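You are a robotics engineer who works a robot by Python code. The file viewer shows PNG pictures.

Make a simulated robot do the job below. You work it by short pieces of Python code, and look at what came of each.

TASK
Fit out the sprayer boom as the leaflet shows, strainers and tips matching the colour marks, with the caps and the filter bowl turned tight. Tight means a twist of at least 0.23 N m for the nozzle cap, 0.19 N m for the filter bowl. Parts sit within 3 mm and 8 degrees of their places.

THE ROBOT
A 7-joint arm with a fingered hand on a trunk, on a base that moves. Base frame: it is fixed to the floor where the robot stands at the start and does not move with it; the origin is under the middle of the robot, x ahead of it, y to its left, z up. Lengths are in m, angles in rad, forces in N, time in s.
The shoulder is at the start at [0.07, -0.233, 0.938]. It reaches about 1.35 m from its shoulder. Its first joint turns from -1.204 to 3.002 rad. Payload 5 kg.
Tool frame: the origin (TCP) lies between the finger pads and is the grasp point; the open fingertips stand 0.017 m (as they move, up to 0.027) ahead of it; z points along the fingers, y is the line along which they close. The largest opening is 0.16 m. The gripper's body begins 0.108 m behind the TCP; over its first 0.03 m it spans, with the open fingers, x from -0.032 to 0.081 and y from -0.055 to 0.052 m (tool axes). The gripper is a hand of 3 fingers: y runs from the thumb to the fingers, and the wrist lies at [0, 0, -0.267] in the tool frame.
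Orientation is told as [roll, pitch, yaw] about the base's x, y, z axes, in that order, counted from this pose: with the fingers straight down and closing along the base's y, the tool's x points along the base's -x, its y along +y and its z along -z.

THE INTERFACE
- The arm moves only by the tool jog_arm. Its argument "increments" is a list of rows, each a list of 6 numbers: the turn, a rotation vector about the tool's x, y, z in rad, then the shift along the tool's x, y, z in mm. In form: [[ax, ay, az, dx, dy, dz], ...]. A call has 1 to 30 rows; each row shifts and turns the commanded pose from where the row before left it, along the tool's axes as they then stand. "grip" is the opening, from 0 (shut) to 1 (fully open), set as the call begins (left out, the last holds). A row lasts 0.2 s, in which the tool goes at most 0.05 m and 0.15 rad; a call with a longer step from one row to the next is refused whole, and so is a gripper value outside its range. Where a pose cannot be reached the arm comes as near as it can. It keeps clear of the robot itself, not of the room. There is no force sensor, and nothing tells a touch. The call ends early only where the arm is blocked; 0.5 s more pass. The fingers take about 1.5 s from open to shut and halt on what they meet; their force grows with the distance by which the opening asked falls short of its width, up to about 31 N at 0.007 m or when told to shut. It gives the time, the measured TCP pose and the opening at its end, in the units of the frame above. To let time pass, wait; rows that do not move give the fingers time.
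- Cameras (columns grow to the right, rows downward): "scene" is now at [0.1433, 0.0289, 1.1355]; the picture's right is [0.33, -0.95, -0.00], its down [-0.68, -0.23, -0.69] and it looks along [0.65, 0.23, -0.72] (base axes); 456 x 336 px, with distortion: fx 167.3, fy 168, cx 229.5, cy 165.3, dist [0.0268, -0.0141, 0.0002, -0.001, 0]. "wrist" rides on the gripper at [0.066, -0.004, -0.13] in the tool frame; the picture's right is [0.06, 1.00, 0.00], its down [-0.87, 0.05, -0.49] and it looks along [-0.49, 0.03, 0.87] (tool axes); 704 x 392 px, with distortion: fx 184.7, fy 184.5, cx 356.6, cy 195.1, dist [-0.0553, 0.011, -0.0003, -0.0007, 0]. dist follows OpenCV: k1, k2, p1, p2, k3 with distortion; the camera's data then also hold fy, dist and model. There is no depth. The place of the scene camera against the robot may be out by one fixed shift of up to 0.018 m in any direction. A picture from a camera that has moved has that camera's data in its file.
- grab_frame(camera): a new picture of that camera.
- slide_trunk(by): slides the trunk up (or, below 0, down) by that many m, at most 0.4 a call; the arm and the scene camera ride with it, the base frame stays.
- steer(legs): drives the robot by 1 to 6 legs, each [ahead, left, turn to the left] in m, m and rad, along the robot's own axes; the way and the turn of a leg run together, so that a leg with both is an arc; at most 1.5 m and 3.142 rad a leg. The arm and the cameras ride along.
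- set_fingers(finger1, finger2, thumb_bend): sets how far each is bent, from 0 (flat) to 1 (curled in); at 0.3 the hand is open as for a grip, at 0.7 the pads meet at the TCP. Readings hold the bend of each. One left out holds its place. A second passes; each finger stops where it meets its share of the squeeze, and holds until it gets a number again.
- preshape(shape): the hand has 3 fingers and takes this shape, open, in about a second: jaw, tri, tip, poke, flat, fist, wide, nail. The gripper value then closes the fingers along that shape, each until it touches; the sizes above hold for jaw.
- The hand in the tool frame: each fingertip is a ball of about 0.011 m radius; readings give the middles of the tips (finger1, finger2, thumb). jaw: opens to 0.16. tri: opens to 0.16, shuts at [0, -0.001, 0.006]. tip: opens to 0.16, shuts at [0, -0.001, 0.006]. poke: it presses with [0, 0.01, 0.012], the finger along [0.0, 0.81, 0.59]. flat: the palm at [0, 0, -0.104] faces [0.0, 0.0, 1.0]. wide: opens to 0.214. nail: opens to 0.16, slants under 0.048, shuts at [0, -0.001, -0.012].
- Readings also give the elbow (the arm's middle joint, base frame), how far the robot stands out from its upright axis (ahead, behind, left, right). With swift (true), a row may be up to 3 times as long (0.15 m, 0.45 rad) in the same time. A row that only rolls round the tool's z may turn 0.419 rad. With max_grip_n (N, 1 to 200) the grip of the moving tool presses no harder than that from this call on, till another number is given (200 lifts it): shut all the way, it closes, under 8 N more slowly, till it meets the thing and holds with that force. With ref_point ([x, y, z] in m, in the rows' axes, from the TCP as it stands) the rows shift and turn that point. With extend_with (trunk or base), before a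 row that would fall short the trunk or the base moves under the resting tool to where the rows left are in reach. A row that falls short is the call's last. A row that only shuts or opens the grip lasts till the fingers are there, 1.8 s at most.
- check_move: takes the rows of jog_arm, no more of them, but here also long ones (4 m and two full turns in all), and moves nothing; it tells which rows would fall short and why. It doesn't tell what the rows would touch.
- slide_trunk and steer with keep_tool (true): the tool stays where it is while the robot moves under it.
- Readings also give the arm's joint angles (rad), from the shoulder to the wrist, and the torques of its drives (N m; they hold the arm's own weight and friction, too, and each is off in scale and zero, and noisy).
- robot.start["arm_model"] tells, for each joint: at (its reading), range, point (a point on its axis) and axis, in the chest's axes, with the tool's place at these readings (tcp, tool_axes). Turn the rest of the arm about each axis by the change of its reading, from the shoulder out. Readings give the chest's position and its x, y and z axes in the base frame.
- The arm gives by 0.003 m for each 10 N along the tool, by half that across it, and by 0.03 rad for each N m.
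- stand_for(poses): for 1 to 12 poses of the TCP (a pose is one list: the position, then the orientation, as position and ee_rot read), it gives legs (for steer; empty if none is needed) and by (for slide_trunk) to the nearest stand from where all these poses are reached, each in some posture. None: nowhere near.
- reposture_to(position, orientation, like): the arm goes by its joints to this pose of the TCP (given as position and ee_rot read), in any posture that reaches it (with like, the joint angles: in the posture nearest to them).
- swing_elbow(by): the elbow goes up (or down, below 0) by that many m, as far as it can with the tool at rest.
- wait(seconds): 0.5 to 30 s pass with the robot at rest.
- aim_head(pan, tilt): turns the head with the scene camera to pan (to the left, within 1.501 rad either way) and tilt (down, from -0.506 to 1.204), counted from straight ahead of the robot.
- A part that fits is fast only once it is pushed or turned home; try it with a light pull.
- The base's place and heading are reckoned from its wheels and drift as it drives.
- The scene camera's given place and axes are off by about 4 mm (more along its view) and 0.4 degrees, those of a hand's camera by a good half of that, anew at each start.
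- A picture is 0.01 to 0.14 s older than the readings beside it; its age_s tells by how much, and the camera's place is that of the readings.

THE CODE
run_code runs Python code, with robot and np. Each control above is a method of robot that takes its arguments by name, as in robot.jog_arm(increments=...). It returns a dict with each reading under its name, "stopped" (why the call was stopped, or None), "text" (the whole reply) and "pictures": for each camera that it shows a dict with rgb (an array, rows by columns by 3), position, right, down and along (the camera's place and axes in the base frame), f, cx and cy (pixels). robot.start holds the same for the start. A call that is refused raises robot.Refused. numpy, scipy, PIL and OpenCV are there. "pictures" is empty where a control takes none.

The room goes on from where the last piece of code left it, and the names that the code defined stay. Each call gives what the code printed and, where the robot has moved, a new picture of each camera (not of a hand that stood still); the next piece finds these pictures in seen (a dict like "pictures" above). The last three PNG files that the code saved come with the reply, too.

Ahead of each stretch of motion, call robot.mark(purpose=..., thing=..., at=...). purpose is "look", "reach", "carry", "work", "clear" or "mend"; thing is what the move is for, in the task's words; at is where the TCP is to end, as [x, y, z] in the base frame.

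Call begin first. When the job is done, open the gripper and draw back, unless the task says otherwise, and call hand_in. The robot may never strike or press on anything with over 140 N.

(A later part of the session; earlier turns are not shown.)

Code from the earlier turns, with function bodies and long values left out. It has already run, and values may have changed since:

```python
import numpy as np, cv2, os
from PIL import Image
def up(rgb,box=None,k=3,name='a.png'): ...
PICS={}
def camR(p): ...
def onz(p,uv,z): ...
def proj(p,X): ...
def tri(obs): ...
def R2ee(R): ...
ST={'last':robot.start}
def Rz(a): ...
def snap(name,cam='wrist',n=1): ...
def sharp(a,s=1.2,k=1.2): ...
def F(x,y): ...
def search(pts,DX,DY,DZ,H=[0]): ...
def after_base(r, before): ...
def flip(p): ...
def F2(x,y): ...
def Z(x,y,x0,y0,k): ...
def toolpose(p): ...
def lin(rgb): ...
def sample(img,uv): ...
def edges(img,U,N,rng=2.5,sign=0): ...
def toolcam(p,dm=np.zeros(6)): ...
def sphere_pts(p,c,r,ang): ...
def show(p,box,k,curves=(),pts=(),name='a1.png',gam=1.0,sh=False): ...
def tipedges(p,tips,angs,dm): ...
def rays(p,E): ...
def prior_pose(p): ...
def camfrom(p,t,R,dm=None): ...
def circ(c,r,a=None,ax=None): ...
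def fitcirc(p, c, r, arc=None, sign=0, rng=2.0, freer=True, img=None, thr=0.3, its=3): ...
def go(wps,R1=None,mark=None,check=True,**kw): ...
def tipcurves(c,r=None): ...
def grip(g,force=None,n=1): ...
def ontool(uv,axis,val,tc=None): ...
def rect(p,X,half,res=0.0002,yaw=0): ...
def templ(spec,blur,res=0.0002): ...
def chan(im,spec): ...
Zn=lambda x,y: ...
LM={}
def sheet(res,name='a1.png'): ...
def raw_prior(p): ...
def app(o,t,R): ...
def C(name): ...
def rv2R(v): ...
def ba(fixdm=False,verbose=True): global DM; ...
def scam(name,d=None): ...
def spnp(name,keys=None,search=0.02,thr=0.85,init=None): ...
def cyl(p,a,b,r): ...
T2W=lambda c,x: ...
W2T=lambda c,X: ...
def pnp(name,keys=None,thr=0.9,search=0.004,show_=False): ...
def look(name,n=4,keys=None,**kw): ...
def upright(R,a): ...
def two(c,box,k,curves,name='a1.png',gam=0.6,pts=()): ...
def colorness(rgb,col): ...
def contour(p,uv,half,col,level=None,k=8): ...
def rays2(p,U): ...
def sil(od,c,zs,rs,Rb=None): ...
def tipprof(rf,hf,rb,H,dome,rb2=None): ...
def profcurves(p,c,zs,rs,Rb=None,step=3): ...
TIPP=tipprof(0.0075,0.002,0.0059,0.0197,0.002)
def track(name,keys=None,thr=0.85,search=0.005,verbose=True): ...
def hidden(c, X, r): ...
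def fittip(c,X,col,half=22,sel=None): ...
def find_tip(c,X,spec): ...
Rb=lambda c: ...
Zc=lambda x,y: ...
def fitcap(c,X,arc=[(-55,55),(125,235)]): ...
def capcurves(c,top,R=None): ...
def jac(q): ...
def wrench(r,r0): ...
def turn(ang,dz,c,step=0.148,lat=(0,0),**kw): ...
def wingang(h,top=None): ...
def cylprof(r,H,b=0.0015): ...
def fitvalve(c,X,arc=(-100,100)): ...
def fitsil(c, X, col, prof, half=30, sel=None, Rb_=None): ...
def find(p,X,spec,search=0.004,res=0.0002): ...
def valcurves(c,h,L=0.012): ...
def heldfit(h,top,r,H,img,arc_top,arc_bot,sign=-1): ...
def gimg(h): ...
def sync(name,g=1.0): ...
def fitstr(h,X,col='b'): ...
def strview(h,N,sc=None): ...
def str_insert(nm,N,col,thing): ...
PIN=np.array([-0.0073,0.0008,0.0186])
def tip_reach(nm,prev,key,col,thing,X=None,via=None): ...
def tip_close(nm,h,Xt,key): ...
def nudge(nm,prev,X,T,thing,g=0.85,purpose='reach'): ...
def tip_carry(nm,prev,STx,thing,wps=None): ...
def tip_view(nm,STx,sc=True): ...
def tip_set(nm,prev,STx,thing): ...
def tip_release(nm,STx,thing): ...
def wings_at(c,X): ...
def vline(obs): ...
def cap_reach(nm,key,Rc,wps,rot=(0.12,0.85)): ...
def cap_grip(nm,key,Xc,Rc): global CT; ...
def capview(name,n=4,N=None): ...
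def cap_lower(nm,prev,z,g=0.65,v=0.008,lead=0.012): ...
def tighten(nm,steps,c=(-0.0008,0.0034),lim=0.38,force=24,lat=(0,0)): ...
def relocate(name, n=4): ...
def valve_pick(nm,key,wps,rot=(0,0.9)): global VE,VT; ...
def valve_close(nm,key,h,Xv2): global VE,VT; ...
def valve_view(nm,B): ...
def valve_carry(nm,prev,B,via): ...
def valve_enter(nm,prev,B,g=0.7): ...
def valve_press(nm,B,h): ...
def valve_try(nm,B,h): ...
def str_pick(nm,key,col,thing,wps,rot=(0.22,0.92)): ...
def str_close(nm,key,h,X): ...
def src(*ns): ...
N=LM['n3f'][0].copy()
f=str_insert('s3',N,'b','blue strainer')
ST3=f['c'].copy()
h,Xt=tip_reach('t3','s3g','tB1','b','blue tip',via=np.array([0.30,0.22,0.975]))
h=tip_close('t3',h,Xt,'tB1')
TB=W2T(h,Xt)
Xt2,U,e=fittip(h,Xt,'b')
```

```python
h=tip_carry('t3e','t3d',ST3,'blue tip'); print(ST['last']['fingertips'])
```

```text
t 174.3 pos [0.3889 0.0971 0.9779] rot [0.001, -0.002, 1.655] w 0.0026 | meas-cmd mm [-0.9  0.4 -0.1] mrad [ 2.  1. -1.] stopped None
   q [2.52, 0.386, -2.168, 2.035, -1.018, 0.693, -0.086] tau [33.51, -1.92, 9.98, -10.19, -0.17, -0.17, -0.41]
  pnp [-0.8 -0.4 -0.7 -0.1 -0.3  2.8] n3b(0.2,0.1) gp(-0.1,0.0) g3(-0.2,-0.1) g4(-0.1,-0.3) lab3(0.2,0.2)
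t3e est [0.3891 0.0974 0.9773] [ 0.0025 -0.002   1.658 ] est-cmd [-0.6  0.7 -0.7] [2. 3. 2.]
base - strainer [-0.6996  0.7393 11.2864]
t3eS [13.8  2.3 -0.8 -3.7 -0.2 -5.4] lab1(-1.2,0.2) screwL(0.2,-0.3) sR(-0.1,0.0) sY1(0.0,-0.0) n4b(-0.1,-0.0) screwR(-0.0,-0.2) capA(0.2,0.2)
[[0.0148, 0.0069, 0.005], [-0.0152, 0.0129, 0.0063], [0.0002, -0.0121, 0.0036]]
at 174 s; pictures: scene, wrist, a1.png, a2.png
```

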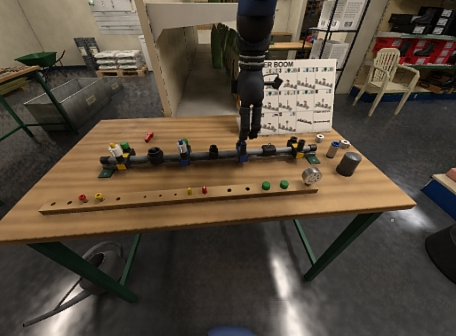

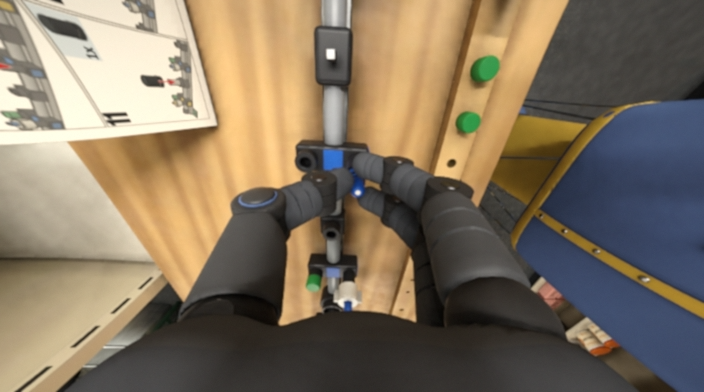

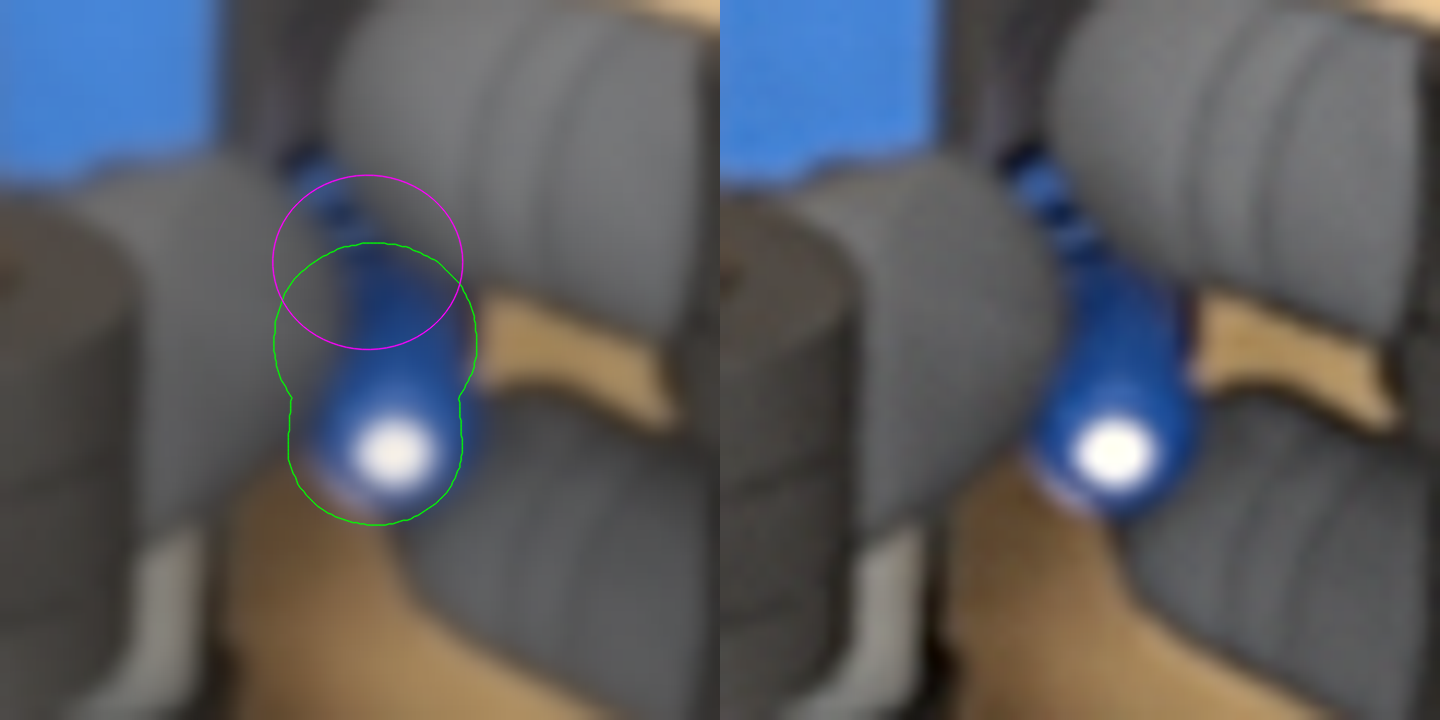

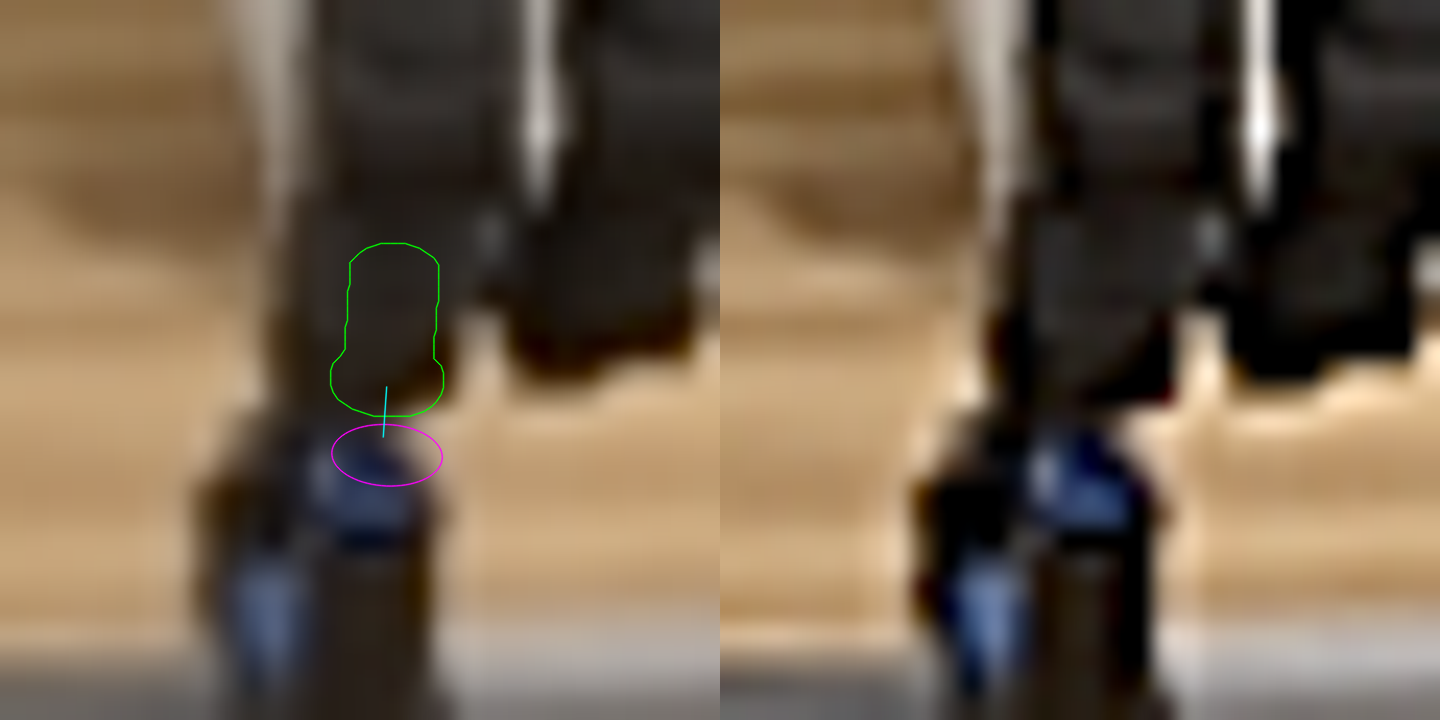

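```python
print([k for k in PICS if k.startswith('t')])
ims=[]
for n in [k for k in PICS if k in('t2d','t2e','t2f','t3e')]:
    c=C(n)
    ims.append(show(c,(342,162,372,202),13,profcurves(c,T2W(c,TB),*TIPP,Rb=Rb(c)),name=None,gam=0.6)); print(n,PICS[n]['r']['fingertips'])
Image.fromarray(np.hstack(ims)).save('a1.png'); print(TIPP)
```

```text
['t1a', 't1b', 't1c', 't1d', 't1e', 't1eS', 't1f', 't1fS', 't1g', 't1gS', 't1h', 't1i', 't2a', 't2b', 't2c', 't2d', 't2e', 't2eS', 't2f', 't2g', 't3a', 't3b', 't3d', 't3e', 't3eS']
t2d [[0.0153, 0.0087, 0.0064], [-0.0151, 0.0142, 0.0076], [0.0004, -0.0153, 0.0058]]
t2e [[0.0145, 0.0069, 0.0059], [-0.0152, 0.0125, 0.0057], [0.0005, -0.0131, 0.0038]]
t2f [[0.0145, 0.0069, 0.0059], [-0.0152, 0.0125, 0.0057], [0.0005, -0.0131, 0.0038]]
t3e [[0.0148, 0.0069, 0.005], [-0.0152, 0.0129, 0.0063], [0.0002, -0.0121, 0.0036]]
(array([0.    , 0.0007, 0.0013, 0.002 , 0.002 , 0.0027, 0.0033, 0.004 , 0.0046, 0.0053, 0.0059, 0.0066, 0.0072, 0.0079, 0.0085, 0.0092, 0.0098,
       0.0105, 0.0112, 0.0118, 0.0125, 0.0131, 0.0138, 0.0144, 0.0151, 0.0157, 0.0164, 0.017 , 0.0177, 0.0177, 0.018 , 0.0183, 0.0185, 0.0188,
       0.019 , 0.0192, 0.0194, 0.0195, 0.0196, 0.0197, 0.0197]), array([0.0075, 0.0075, 0.0075, 0.0075, 0.0059, 0.0059, 0.0059, 0.0059, 0.0059, 0.0059, 0.0059, 0.0059, 0.0059, 0.0059, 0.0059, 0.0059, 0.0059,
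       0.0059, 0.0059, 0.0059, 0.0059, 0.0059, 0.0059, 0.0059, 0.0059, 0.0059, 0.0059, 0.0059, 0.0059, 0.0059, 0.0058, 0.0057, 0.0054, 0.005 ,
       0.0045, 0.0039, 0.0032, 0.0025, 0.0017, 0.0008, 0.    ]))
at 174 s; pictures: a1.png
```

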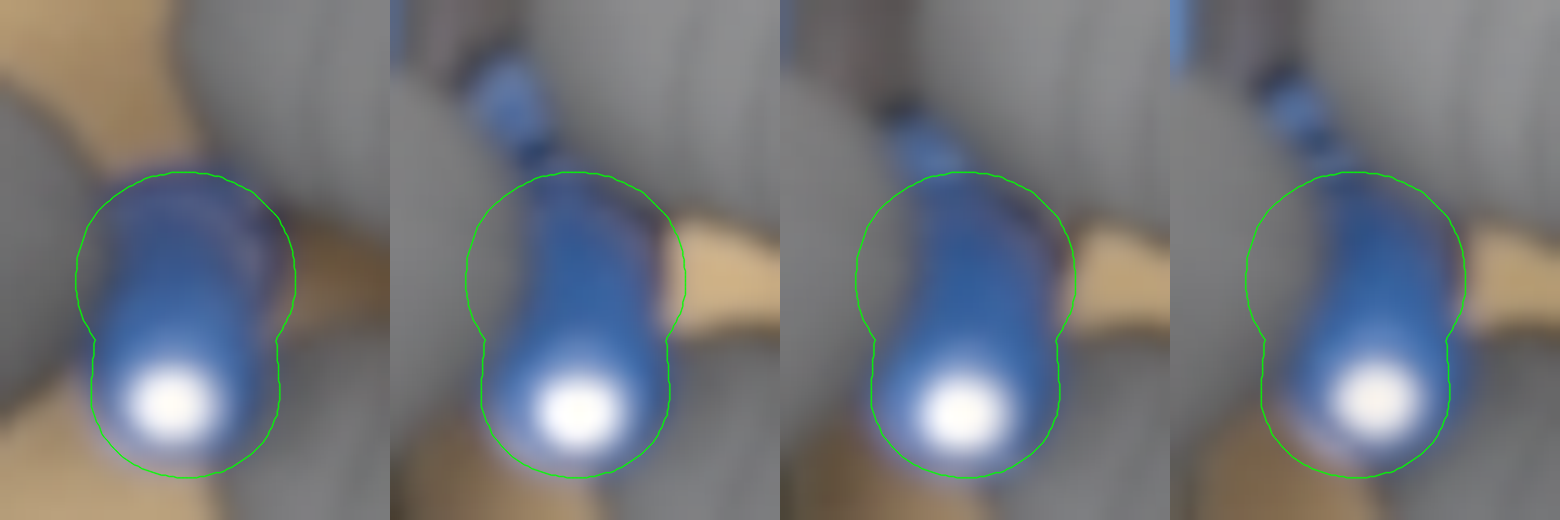

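```python
TB=np.array([-0.0069,0.0009,0.0178])
h=tip_set('t3f','t3e',ST3,'blue tip'); print(ST['last']['fingertips'])
```

```text
t 175.5 pos [0.39   0.0974 0.9666] rot [0.001, -0.002, 1.655] w 0.0026 | meas-cmd mm [0.5 0.7 0.8] mrad [ 2.  1. -1.] stopped None
   q [2.51, 0.382, -2.178, 2.042, -1.002, 0.674, -0.075] tau [32.88, -0.66, 9.45, -9.58, -0.06, -0.1, -0.46]
   push N [-0.2 -0.3 -1.4] twist(cw) -0.05
  pnp [-1.   0.1 -0.2 -0.1 -0.3  2.8] n3b(0.3,0.3) gp(0.1,0.0) g3(-0.2,0.0) g4(-0.0,-0.3)
t3f est [0.3901 0.0979 0.9658] [ 0.0016 -0.0015  1.6574] est-cmd [ 0.6  1.2 -0. ] [1. 2. 2.]
base - strainer [ 0.5473  1.1823 -0.292 ]
[[0.0148, 0.0069, 0.005], [-0.0152, 0.0129, 0.0063], [0.0004, -0.0112, 0.0051]]
at 176 s; pictures: scene, wrist, a1.png
```

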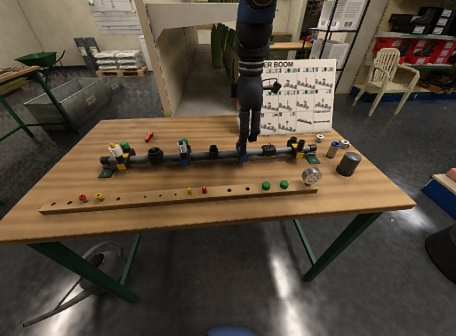

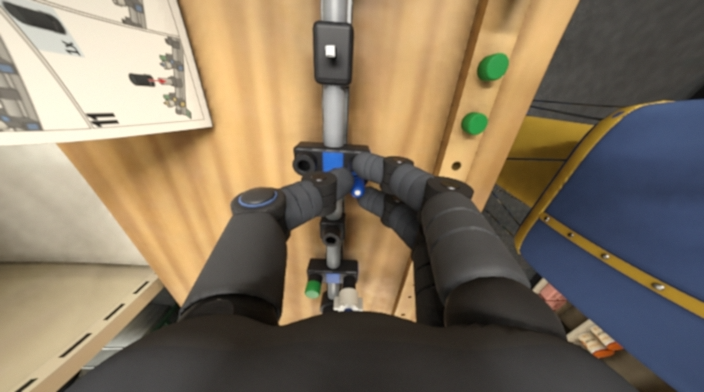

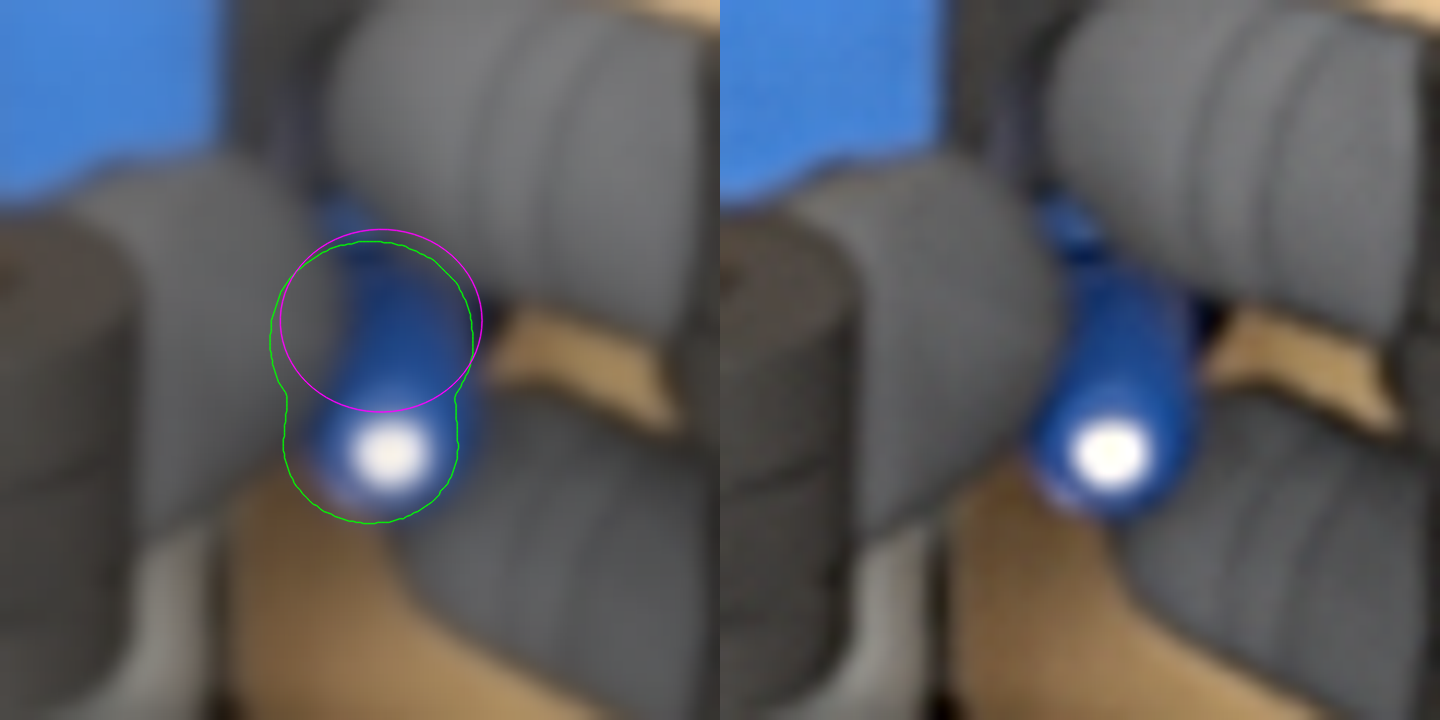

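```python
h=tip_release('t3g',ST3,'blue tip')
Xt,U,e=fittip(h,ST3,'b',sel=lambda U:U[:,1]>proj(h,ST3+[0,0,0.004])[0][1]); print((Xt-ST3)*1000,e)
```

```text
t 176.7 pos [0.3904 0.0969 0.9662] rot [0.001, -0.002, 1.655] w 0.0222 | meas-cmd mm [0.9 0.2 0.4] mrad [ 2.  1. -1.] stopped None
   q [2.51, 0.382, -2.178, 2.044, -1.002, 0.674, -0.073] tau [34.4, -1.19, 10.06, -10.41, -0.19, -0.22, -0.43]
   tips [[0.0151, 0.021, 0.0058], [-0.0147, 0.0223, 0.0052], [-0.0002, -0.0225, 0.0051]] [0.65, 0.64, 0.64]
  pnp [-0.6 -0.6 -0.5 -0.3 -0.3  2.5] n3b(0.5,0.3) gp(-0.0,-0.0) g3(-0.2,-0.1) g4(0.0,-0.3)
t3g est [0.39   0.0979 0.9651] [ 0.0021 -0.0014  1.6581] est-cmd [ 0.6  1.2 -0.7] [1. 2. 2.]
[ 0.2796 -3.3857  0.    ] 1.4592971143903526
at 177 s; pictures: scene, wrist, a2.png
```

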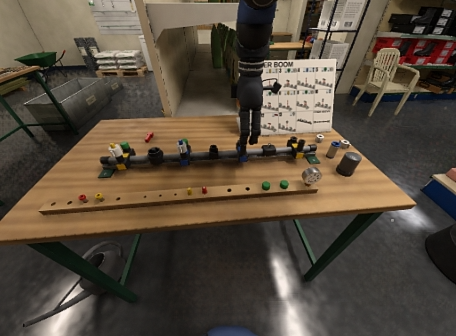

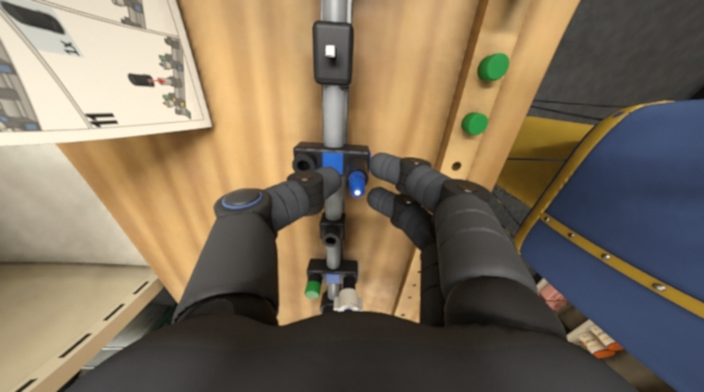

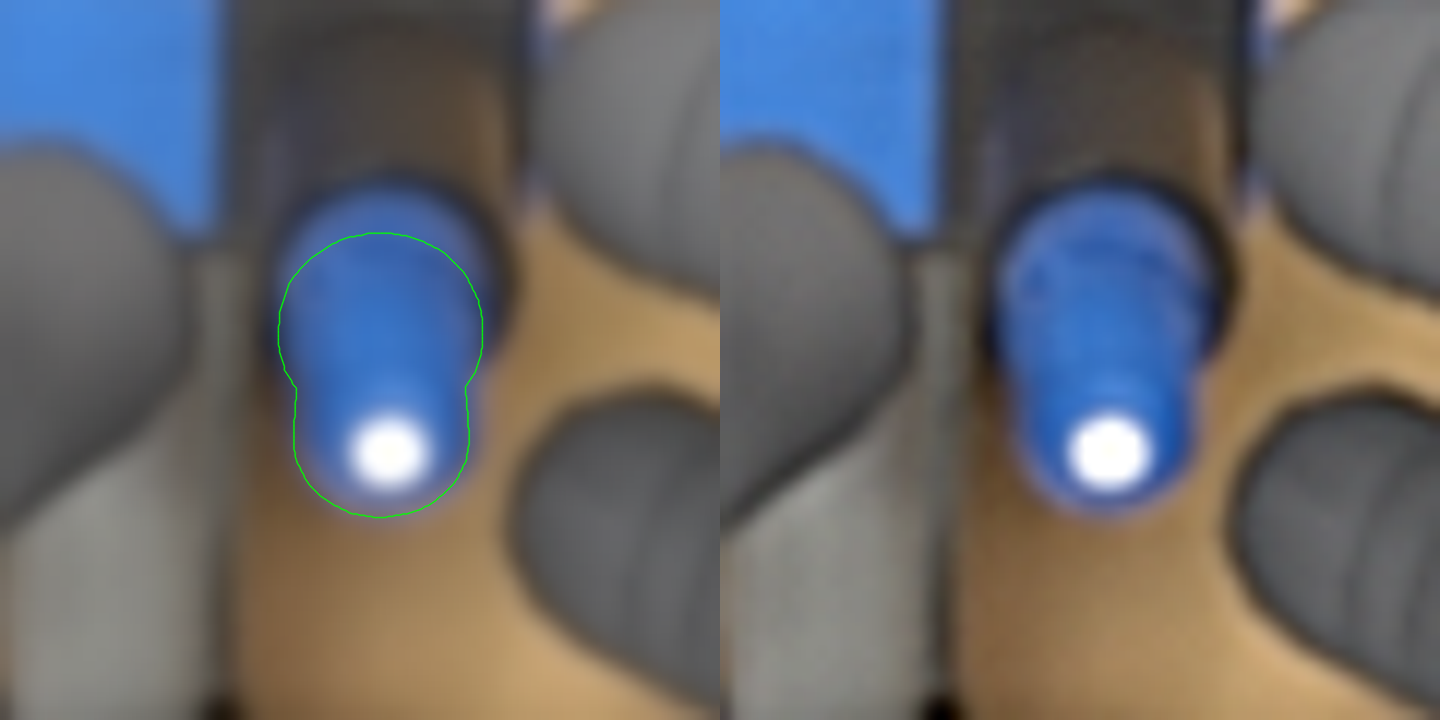

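```python
print([(k,PICS[k]['rgb'].shape[1]) for k in PICS])
XB=np.array([0.485,-0.305,0.876])
out=[]
for n in PICS:
    if PICS[n]['rgb'].shape[1]==704:
        try: c=C(n)
        except Exception as e: continue
        pc=(XB-c['position'])@camR(c)
        if pc[2]>0.05:
            u=proj(c,XB)[0]
            if 0<u[0]<704 and 0<u[1]<300 and np.hypot(pc[0],pc[1])/pc[2]<2.2: out.append((round(np.linalg.norm(pc),3),n,u.round()))
print(sorted(out,key=lambda x:x[0])[:10])
snap('sc3','scene',n=12); c=scam('sc3',spnp('sc3',search=0.005))
show(c,(280,120,375,195),14,name='a1.png',gam=0.8,sh=True)
```

```text
[('s0', 456), ('w0', 704), ('s1', 456), ('s2', 456), ('leaf', 704), ('leafS', 456), ('m0', 704), ('m0S', 456), ('m1', 704), ('m1S', 456), ('h1', 704), ('h1S', 456), ('g1', 704), ('g1c', 704), ('g1c2', 704), ('g1cS', 456), ('g2', 704), ('g3', 704), ('g3c', 704), ('l1', 704), ('l1S', 456), ('n1a', 704), ('n1aS', 456), ('n1b_', 704), ('n1bS', 456), ('n1c', 704), ('n1d', 704), ('n1e', 704), ('n1f_', 704), ('t1a', 704), ('t1b', 704), ('t1c', 704), ('t1d', 704), ('t1e', 704), ('t1eS', 456), ('t1f', 704), ('t1fS', 456), ('t1g', 704), ('t1gS', 456), ('t1h', 704), ('t1i', 704), ('c1a', 704), ('c1b', 704), ('c1c', 704), ('c1d', 704), ('c1dS', 456), ('c1e', 704), ('c1f', 704), ('c1g', 704), ('c1h', 704), ('c1i', 704), ('c1j', 704), ('c1k', 704), ('c1l', 704), ('v1a', 704), ('v1b', 704), ('v1c', 704), ('v1d', 704), ('v1dS', 456), ('v1e', 704), ('v1f', 704), ('v1g', 704), ('v1h', 704), ('v1i', 704), ('v1j', 704), ('v1k', 704), ('s2a', 704), ('s2b', 704), ('s2c', 704), ('s2d', 704), ('s2dS', 456), ('s2e', 704), ('s2f', 704), ('s2g', 704), ('t2a', 704), ('t2b', 704), ('t2c', 704), ('t2d', 704), ('t2e', 704), ('t2eS', 456), ('t2f', 704), ('t2g', 704), ('c2a', 704), ('c2b', 704), ('c2c',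 704), ('c2d', 704), ('c2dS', 456), ('c2e', 704), ('c2f', 704), ('c2g', 704), ('c2h', 704), ('c2i0', 704), ('c2i1', 704), ('c2j', 704), ('b2', 704), ('v2a', 704), ('v2b', 704), ('v2c', 704), ('v2d', 704), ('v2e', 704), ('v2f', 704), ('v2g', 704), ('v2h', 704), ('s3a', 704), ('s3b', 704), ('s3n', 704), ('s3c', 704), ('s3d', 704), ('s3sc', 456), ('s3e', 704), ('s3sd', 456), ('s3f', 704), ('s3g', 704), ('t3a', 704), ('t3b', 704), ('t3d', 704), ('t3e', 704), ('t3eS', 456), ('t3f', 704), ('t3g', 704)]
[(np.float64(0.439), 'm0', array([140.,  98.])), (np.float64(0.633), 'b2', array([198., 267.])), (np.float64(0.672), 'c2i0', array([ 36., 293.])), (np.float64(0.706), 'm1', array([ 16., 181.]))]
sc3 [12.9  1.5 -1.4 -2.3 -2.  -5.3] screwL(0.3,-0.2) sR(-0.1,0.1) sY1(-0.0,0.0) n4b(-0.1,-0.0) screwR(-0.1,-0.2) capA(0.2,0.1)
at 177 s; pictures: a1.png
```

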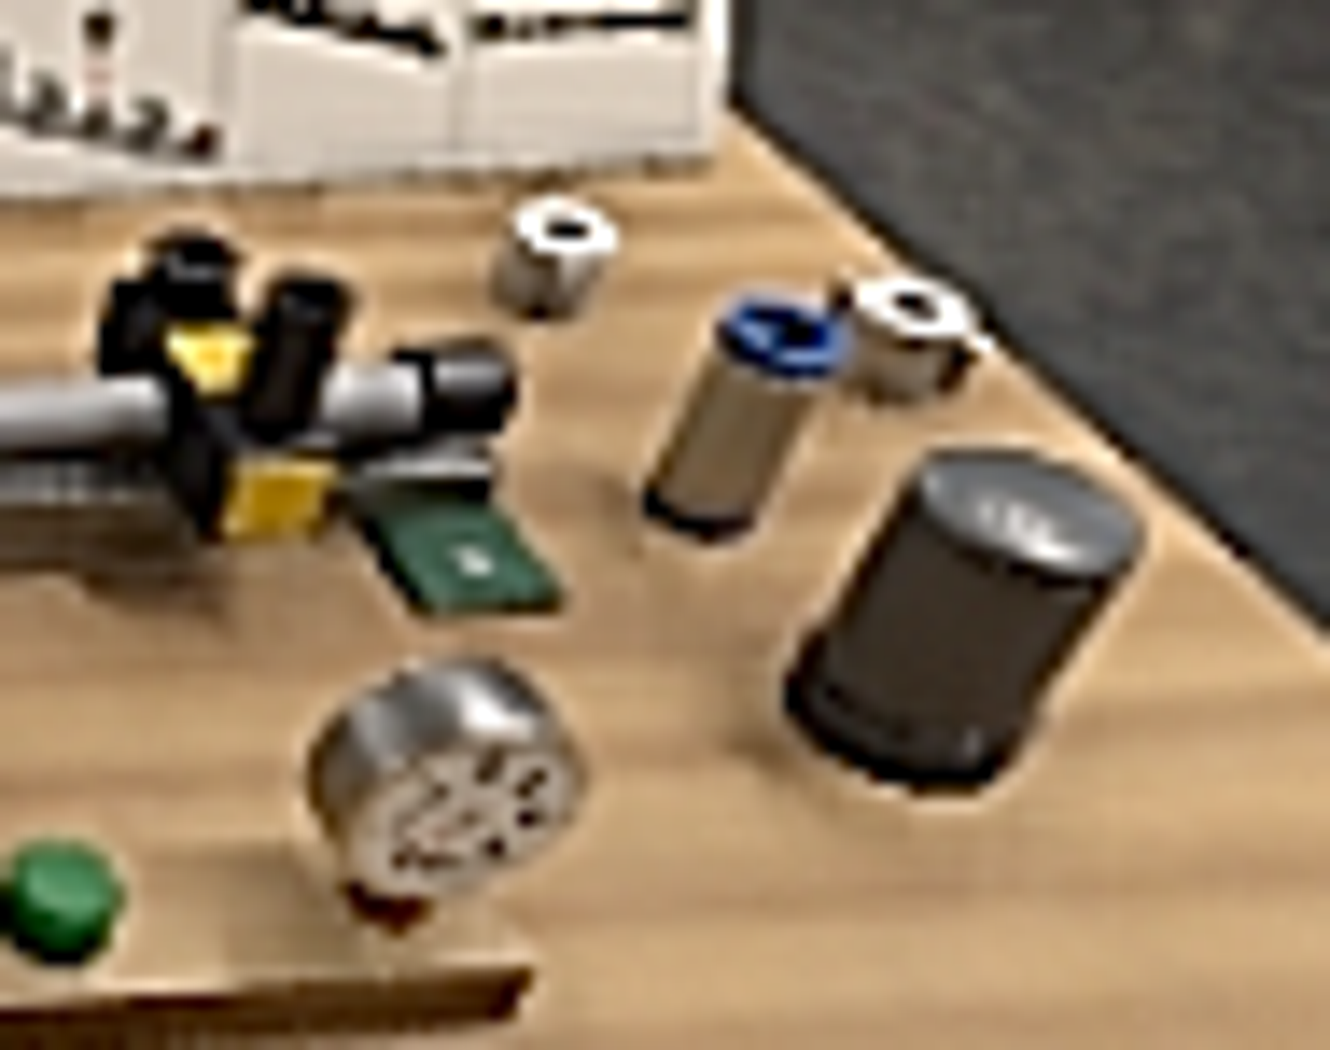

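```python
px=lambda x,y,box=(280,120),k=14:np.array([box[0]+(x+.5)/k-.5,box[1]+(y+.5)/k-.5])
c=scam('sc3',spnp('sc3',search=0.005))
a,b=onz(c,px(838,285),0.874),onz(c,px(985,342),0.874); print(a,b,np.degrees(np.arctan2(*(a-b)[[1,0]])),np.linalg.norm(a-b))
XB=onz(c,px(912,305),0.876); print('capB',XB,wings_at(c,XB)); print('capA',onz(c,px(565,228),0.876),wings_at(c,LM['capA'][0]))
print('board bottom',onz(c,px(715,160),0.851),onz(c,px(20,205),0.851))
m=C('m0'); u=proj(m,XB)[0]; print(u)
ims=[show(m,(110,60,260,170),7,[proj(m,circ(XB,0.0148)),proj(m,[a,b])],name=None,gam=0.8)]
Image.fromarray(np.hstack(ims)).save('a1.png')
m=C('b2'); show(m,(170,220,290,310),9,[proj(m,circ(XB,0.0148)),proj(m,[a,b])],name='a2.png',gam=0.8)
up(PICS['m0']['rgb'],None,2,'a3.png')
```

```text
sc3 [12.9  1.5 -1.4 -2.3 -2.  -5.3] screwL(0.3,-0.2) sR(-0.1,0.1) sY1(-0.0,0.0) n4b(-0.1,-0.0) screwR(-0.1,-0.2) capA(0.2,0.1)
[ 0.5063 -0.3014  0.874 ] [ 0.4766 -0.3278  0.874 ] 41.584286497610464 0.03973942598842748
capB [ 0.4925 -0.3148  0.876 ] 33.0
capA [ 0.5356 -0.2335  0.876 ] 164.0
board bottom [ 0.6176 -0.3266  0.851 ] [ 0.5934 -0.0888  0.851 ]
[134.9035 102.9768]
at 177 s; pictures: a1.png, a2.png, a3.png
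```

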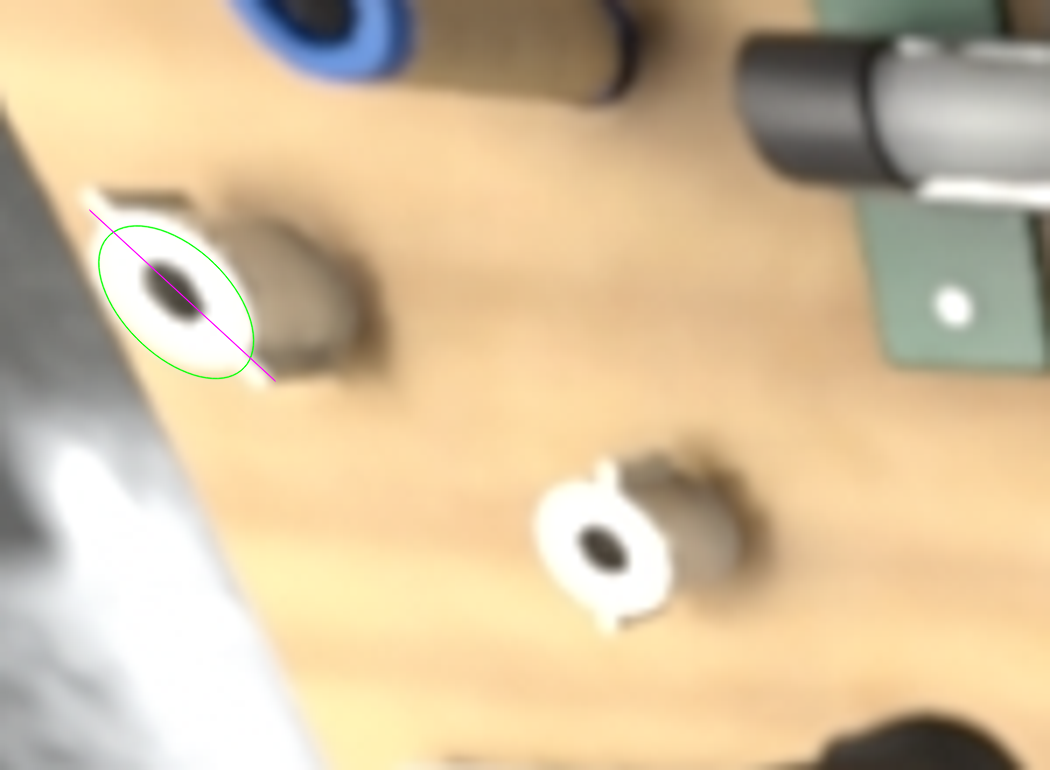

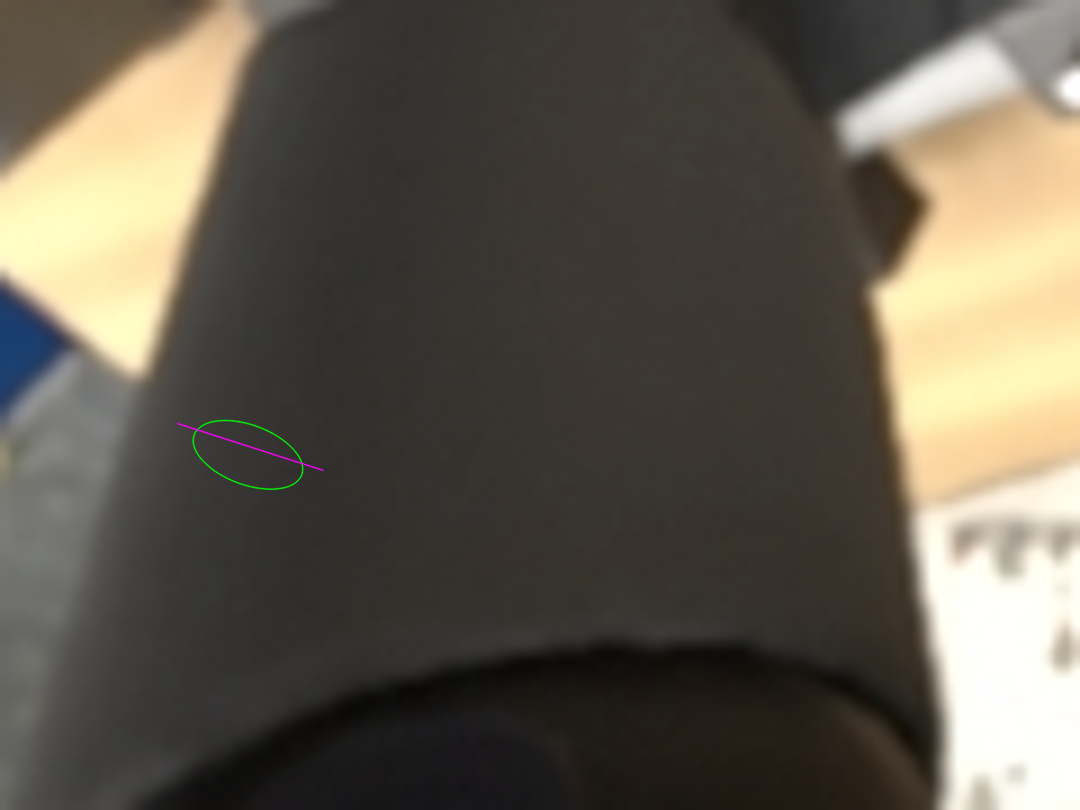

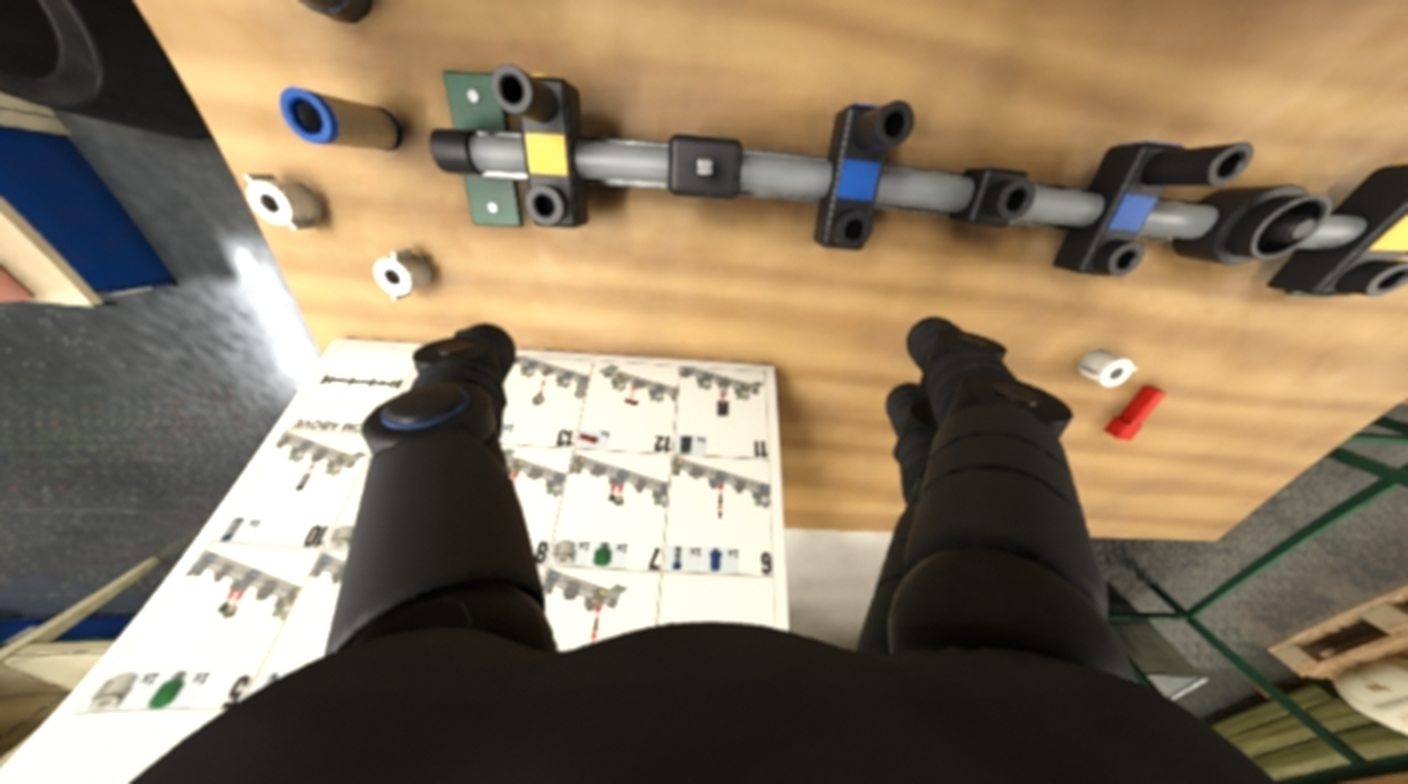

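```python
m=C('m0')
Xe,e=tri([(m,np.array([154.3,58.0])),(c,px(783,333))]); print('element top',Xe,e)
Xb,e=tri([(m,np.array([110+172/7-.5,60+292/7-.5])),(c,px(912,305))]); print('capB',Xb,e,wings_at(m,Xb))
for r_ in (0.015,):
    A=show(m,(130,30,215,90),10,cyl(m,Xe,np.r_[Xe[:2],0.8505],r_),name=None,gam=0.8)
    B=show(c,(320,135,348,163),600/28,cyl(c,Xe,np.r_[Xe[:2],0.8505],r_),name=None,gam=0.8)
Image.fromarray(np.hstack([A,B[:600]])).save('a1.png')
# board
show(c,(230,50,350,145),9,name='a2.png')
print(robot.start['arm_model'].keys() if isinstance(robot.start['arm_model'],dict) else type(robot.start['arm_model']))
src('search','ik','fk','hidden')
```

```text
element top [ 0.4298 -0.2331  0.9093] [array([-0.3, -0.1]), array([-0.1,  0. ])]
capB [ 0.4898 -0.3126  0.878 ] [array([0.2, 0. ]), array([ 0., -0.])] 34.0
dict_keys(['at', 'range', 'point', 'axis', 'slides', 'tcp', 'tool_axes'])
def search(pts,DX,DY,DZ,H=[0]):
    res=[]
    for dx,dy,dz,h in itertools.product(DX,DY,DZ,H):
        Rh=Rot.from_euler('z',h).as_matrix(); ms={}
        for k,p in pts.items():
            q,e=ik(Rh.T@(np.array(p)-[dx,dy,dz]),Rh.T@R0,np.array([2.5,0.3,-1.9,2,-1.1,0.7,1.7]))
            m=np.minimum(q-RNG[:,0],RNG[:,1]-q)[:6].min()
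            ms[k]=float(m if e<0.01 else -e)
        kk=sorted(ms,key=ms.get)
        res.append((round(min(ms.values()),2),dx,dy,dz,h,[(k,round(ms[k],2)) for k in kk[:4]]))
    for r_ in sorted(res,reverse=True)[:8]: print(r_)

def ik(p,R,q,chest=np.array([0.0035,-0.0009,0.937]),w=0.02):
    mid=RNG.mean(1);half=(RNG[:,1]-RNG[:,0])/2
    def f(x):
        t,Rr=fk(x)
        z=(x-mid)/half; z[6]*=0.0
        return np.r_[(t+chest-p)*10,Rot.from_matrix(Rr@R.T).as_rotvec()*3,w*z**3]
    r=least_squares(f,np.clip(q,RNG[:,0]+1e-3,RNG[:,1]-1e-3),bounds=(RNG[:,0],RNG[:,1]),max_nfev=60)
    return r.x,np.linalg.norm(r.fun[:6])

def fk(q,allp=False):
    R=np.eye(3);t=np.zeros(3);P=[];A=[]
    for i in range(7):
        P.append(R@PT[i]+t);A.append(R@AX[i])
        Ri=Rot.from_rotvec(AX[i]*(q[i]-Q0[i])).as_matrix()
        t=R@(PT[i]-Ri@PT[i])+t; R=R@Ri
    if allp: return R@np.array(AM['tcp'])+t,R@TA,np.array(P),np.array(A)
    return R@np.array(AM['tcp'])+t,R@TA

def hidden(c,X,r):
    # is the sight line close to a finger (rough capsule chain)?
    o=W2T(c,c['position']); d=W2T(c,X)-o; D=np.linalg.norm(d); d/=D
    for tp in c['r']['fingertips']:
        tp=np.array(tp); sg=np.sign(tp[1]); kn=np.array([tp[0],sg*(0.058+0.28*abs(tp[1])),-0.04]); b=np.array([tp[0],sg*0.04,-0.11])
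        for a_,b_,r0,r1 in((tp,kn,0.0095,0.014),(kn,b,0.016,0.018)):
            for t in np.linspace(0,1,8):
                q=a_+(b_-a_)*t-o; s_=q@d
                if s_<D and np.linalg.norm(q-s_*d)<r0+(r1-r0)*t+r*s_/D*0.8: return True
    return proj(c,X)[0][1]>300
at 177 s; pictures: a1.png, a2.png
```

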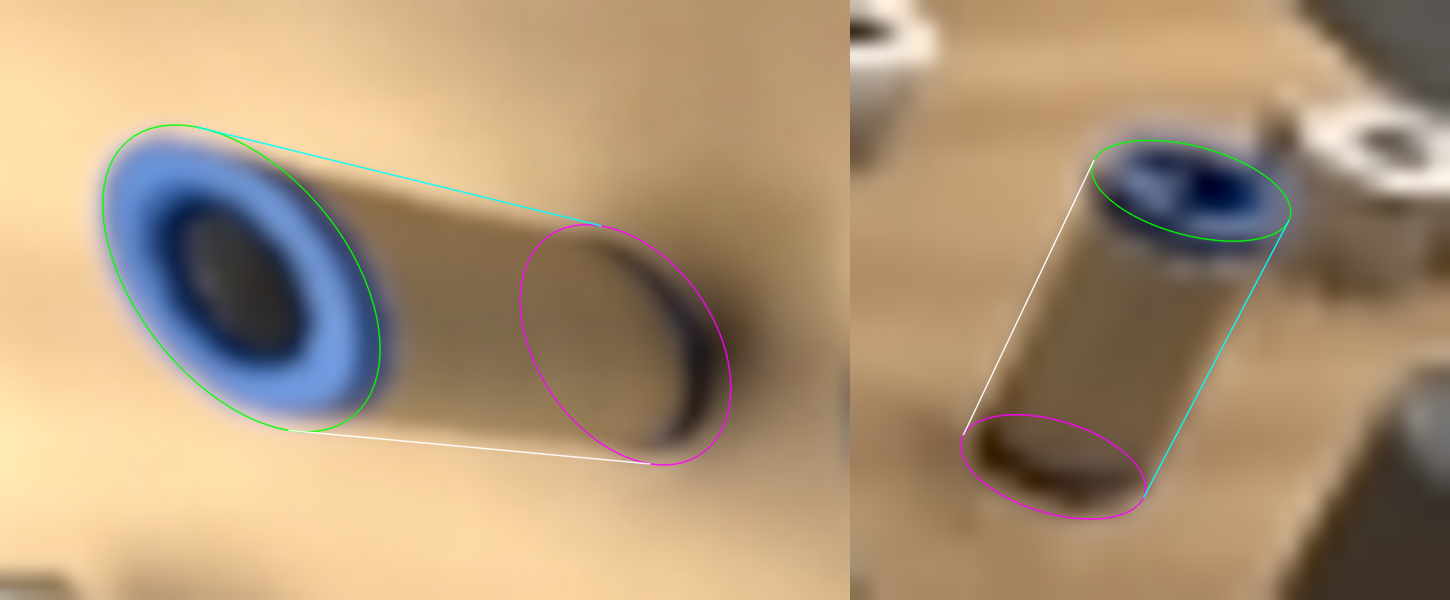

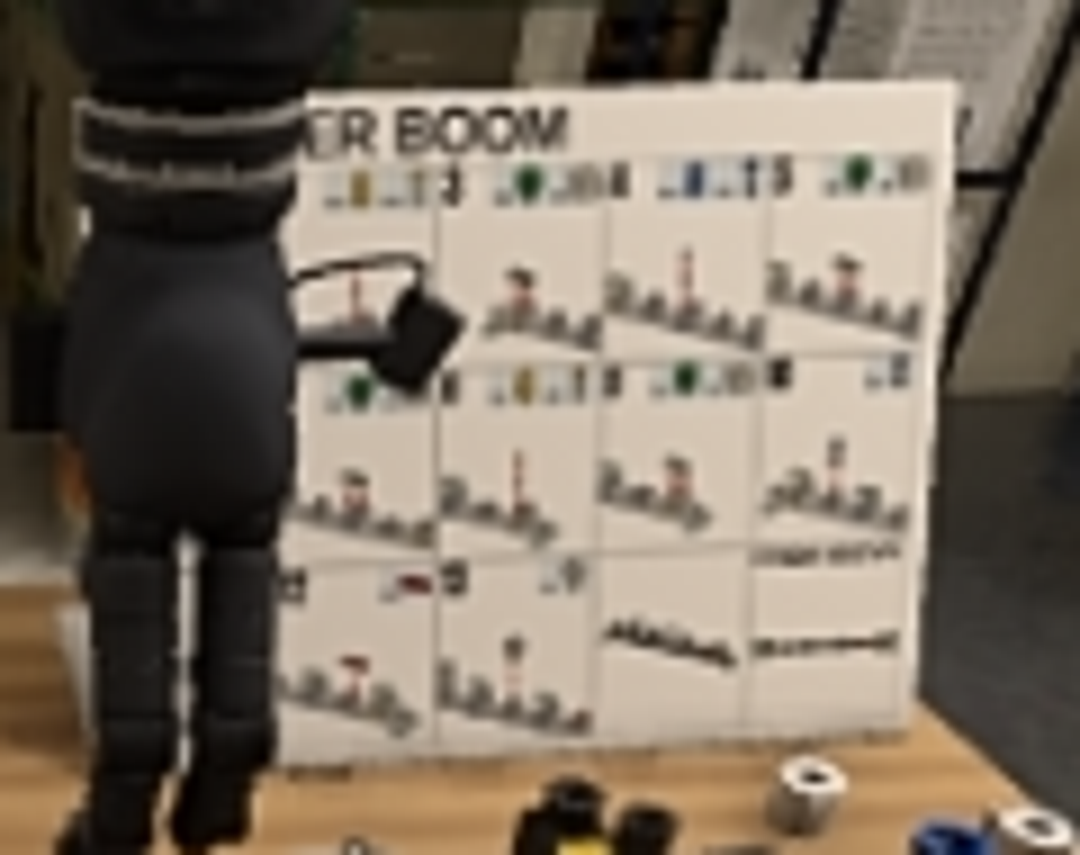

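```python
def handcaps(tips):
    out=[]
    for tp in tips:
        tp=np.array(tp); sg=np.sign(tp[1]); kn=np.array([tp[0],sg*(0.058+0.28*abs(tp[1])),-0.04]); b=np.array([tp[0],sg*0.04,-0.11])
        for a_,b_,r0,r1 in((tp,kn,0.011,0.015),(kn,b,0.016,0.018)):
            for t in np.linspace(0,1,8): out.append(np.r_[a_+(b_-a_)*t,r0+(r1-r0)*t])
    return np.array(out)
ims=[]
for sn,wn in(('v1dS','v1d'),('m0S','m0'),('h1S','h1')):
    try:
        cs=scam(sn,spnp(sn,search=0.01)); hw=C(wn); print(sn,R2ee(hw['R']),hw['r']['fingertips'])
        u=proj(cs,T2W(hw,[0,0,-0.05]))[0]; cur=[]
        for y in np.arange(-0.1,0.101,0.02): cur.append(proj(cs,[T2W(hw,[0,y,z]) for z in(0.02,-0.12)]))
        for z in np.arange(0.02,-0.121,-0.02): cur.append(proj(cs,[T2W(hw,[0,y,z]) for y in(-0.1,0.1)]))
        ims.append(show(cs,(u[0]-45,u[1]-35,u[0]+45,u[1]+35),10,cur,name=None,gam=0.6))
    except Exception as e: print(sn,e)
for i,im in enumerate(ims): Image.fromarray(im).save('a%d.png'%(i+1))
```

```text
v1dS [14.3  0.6  0.2  0.3  0.5 -2. ] sB0(-0.0,0.1) sY1(0.0,-0.1) sB1(-0.0,0.0) n4b(-0.0,0.0) n3f(-0.0,-0.0) gp(-0.0,-0.1) capD(0.6,0.0)
v1dS [-0.0054 -0.0059  0.0877] [[0.0152, 0.0162, 0.0051], [-0.0144, 0.019, 0.0058], [0.0002, -0.0162, 0.0038]]
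m0S [12.7  2.3 -0.2 -1.5  0.4 -6.6] n4f(-0.0,0.0) n4b(0.2,0.0) n3f(-0.1,-0.0) n3b(0.0,-0.1) gp(0.0,0.1) screwR(-0.2,-0.2) capA(0.1,0.1)
m0S [ 0.0009 -0.0035  0.0939] [[0.0155, 0.09, 0.006], [-0.0149, 0.0894, 0.006], [-0.0009, -0.0922, 0.0054]]
h1S [14.4  0.6 -0.6 -0.  -0.7 -2.4] n1b(0.1,0.2) n1f(0.1,-0.2) screwL(0.3,-0.3) capC(0.2,0.0) sR(-0.1,0.1) sY1(-0.3,0.1) sB1(0.1,0.1) n4b(-0.0,0.0) n3f(-0.1,-0.1) gp(-0.0,-0.2)
h1S [-0.0039 -0.0036  1.6601] [[0.0148, 0.0353, 0.0056], [-0.0149, 0.035, 0.006], [-0.0001, -0.0361, 0.0053]]
at 177 s; pictures: a1.png, a2.png, a3.png
```

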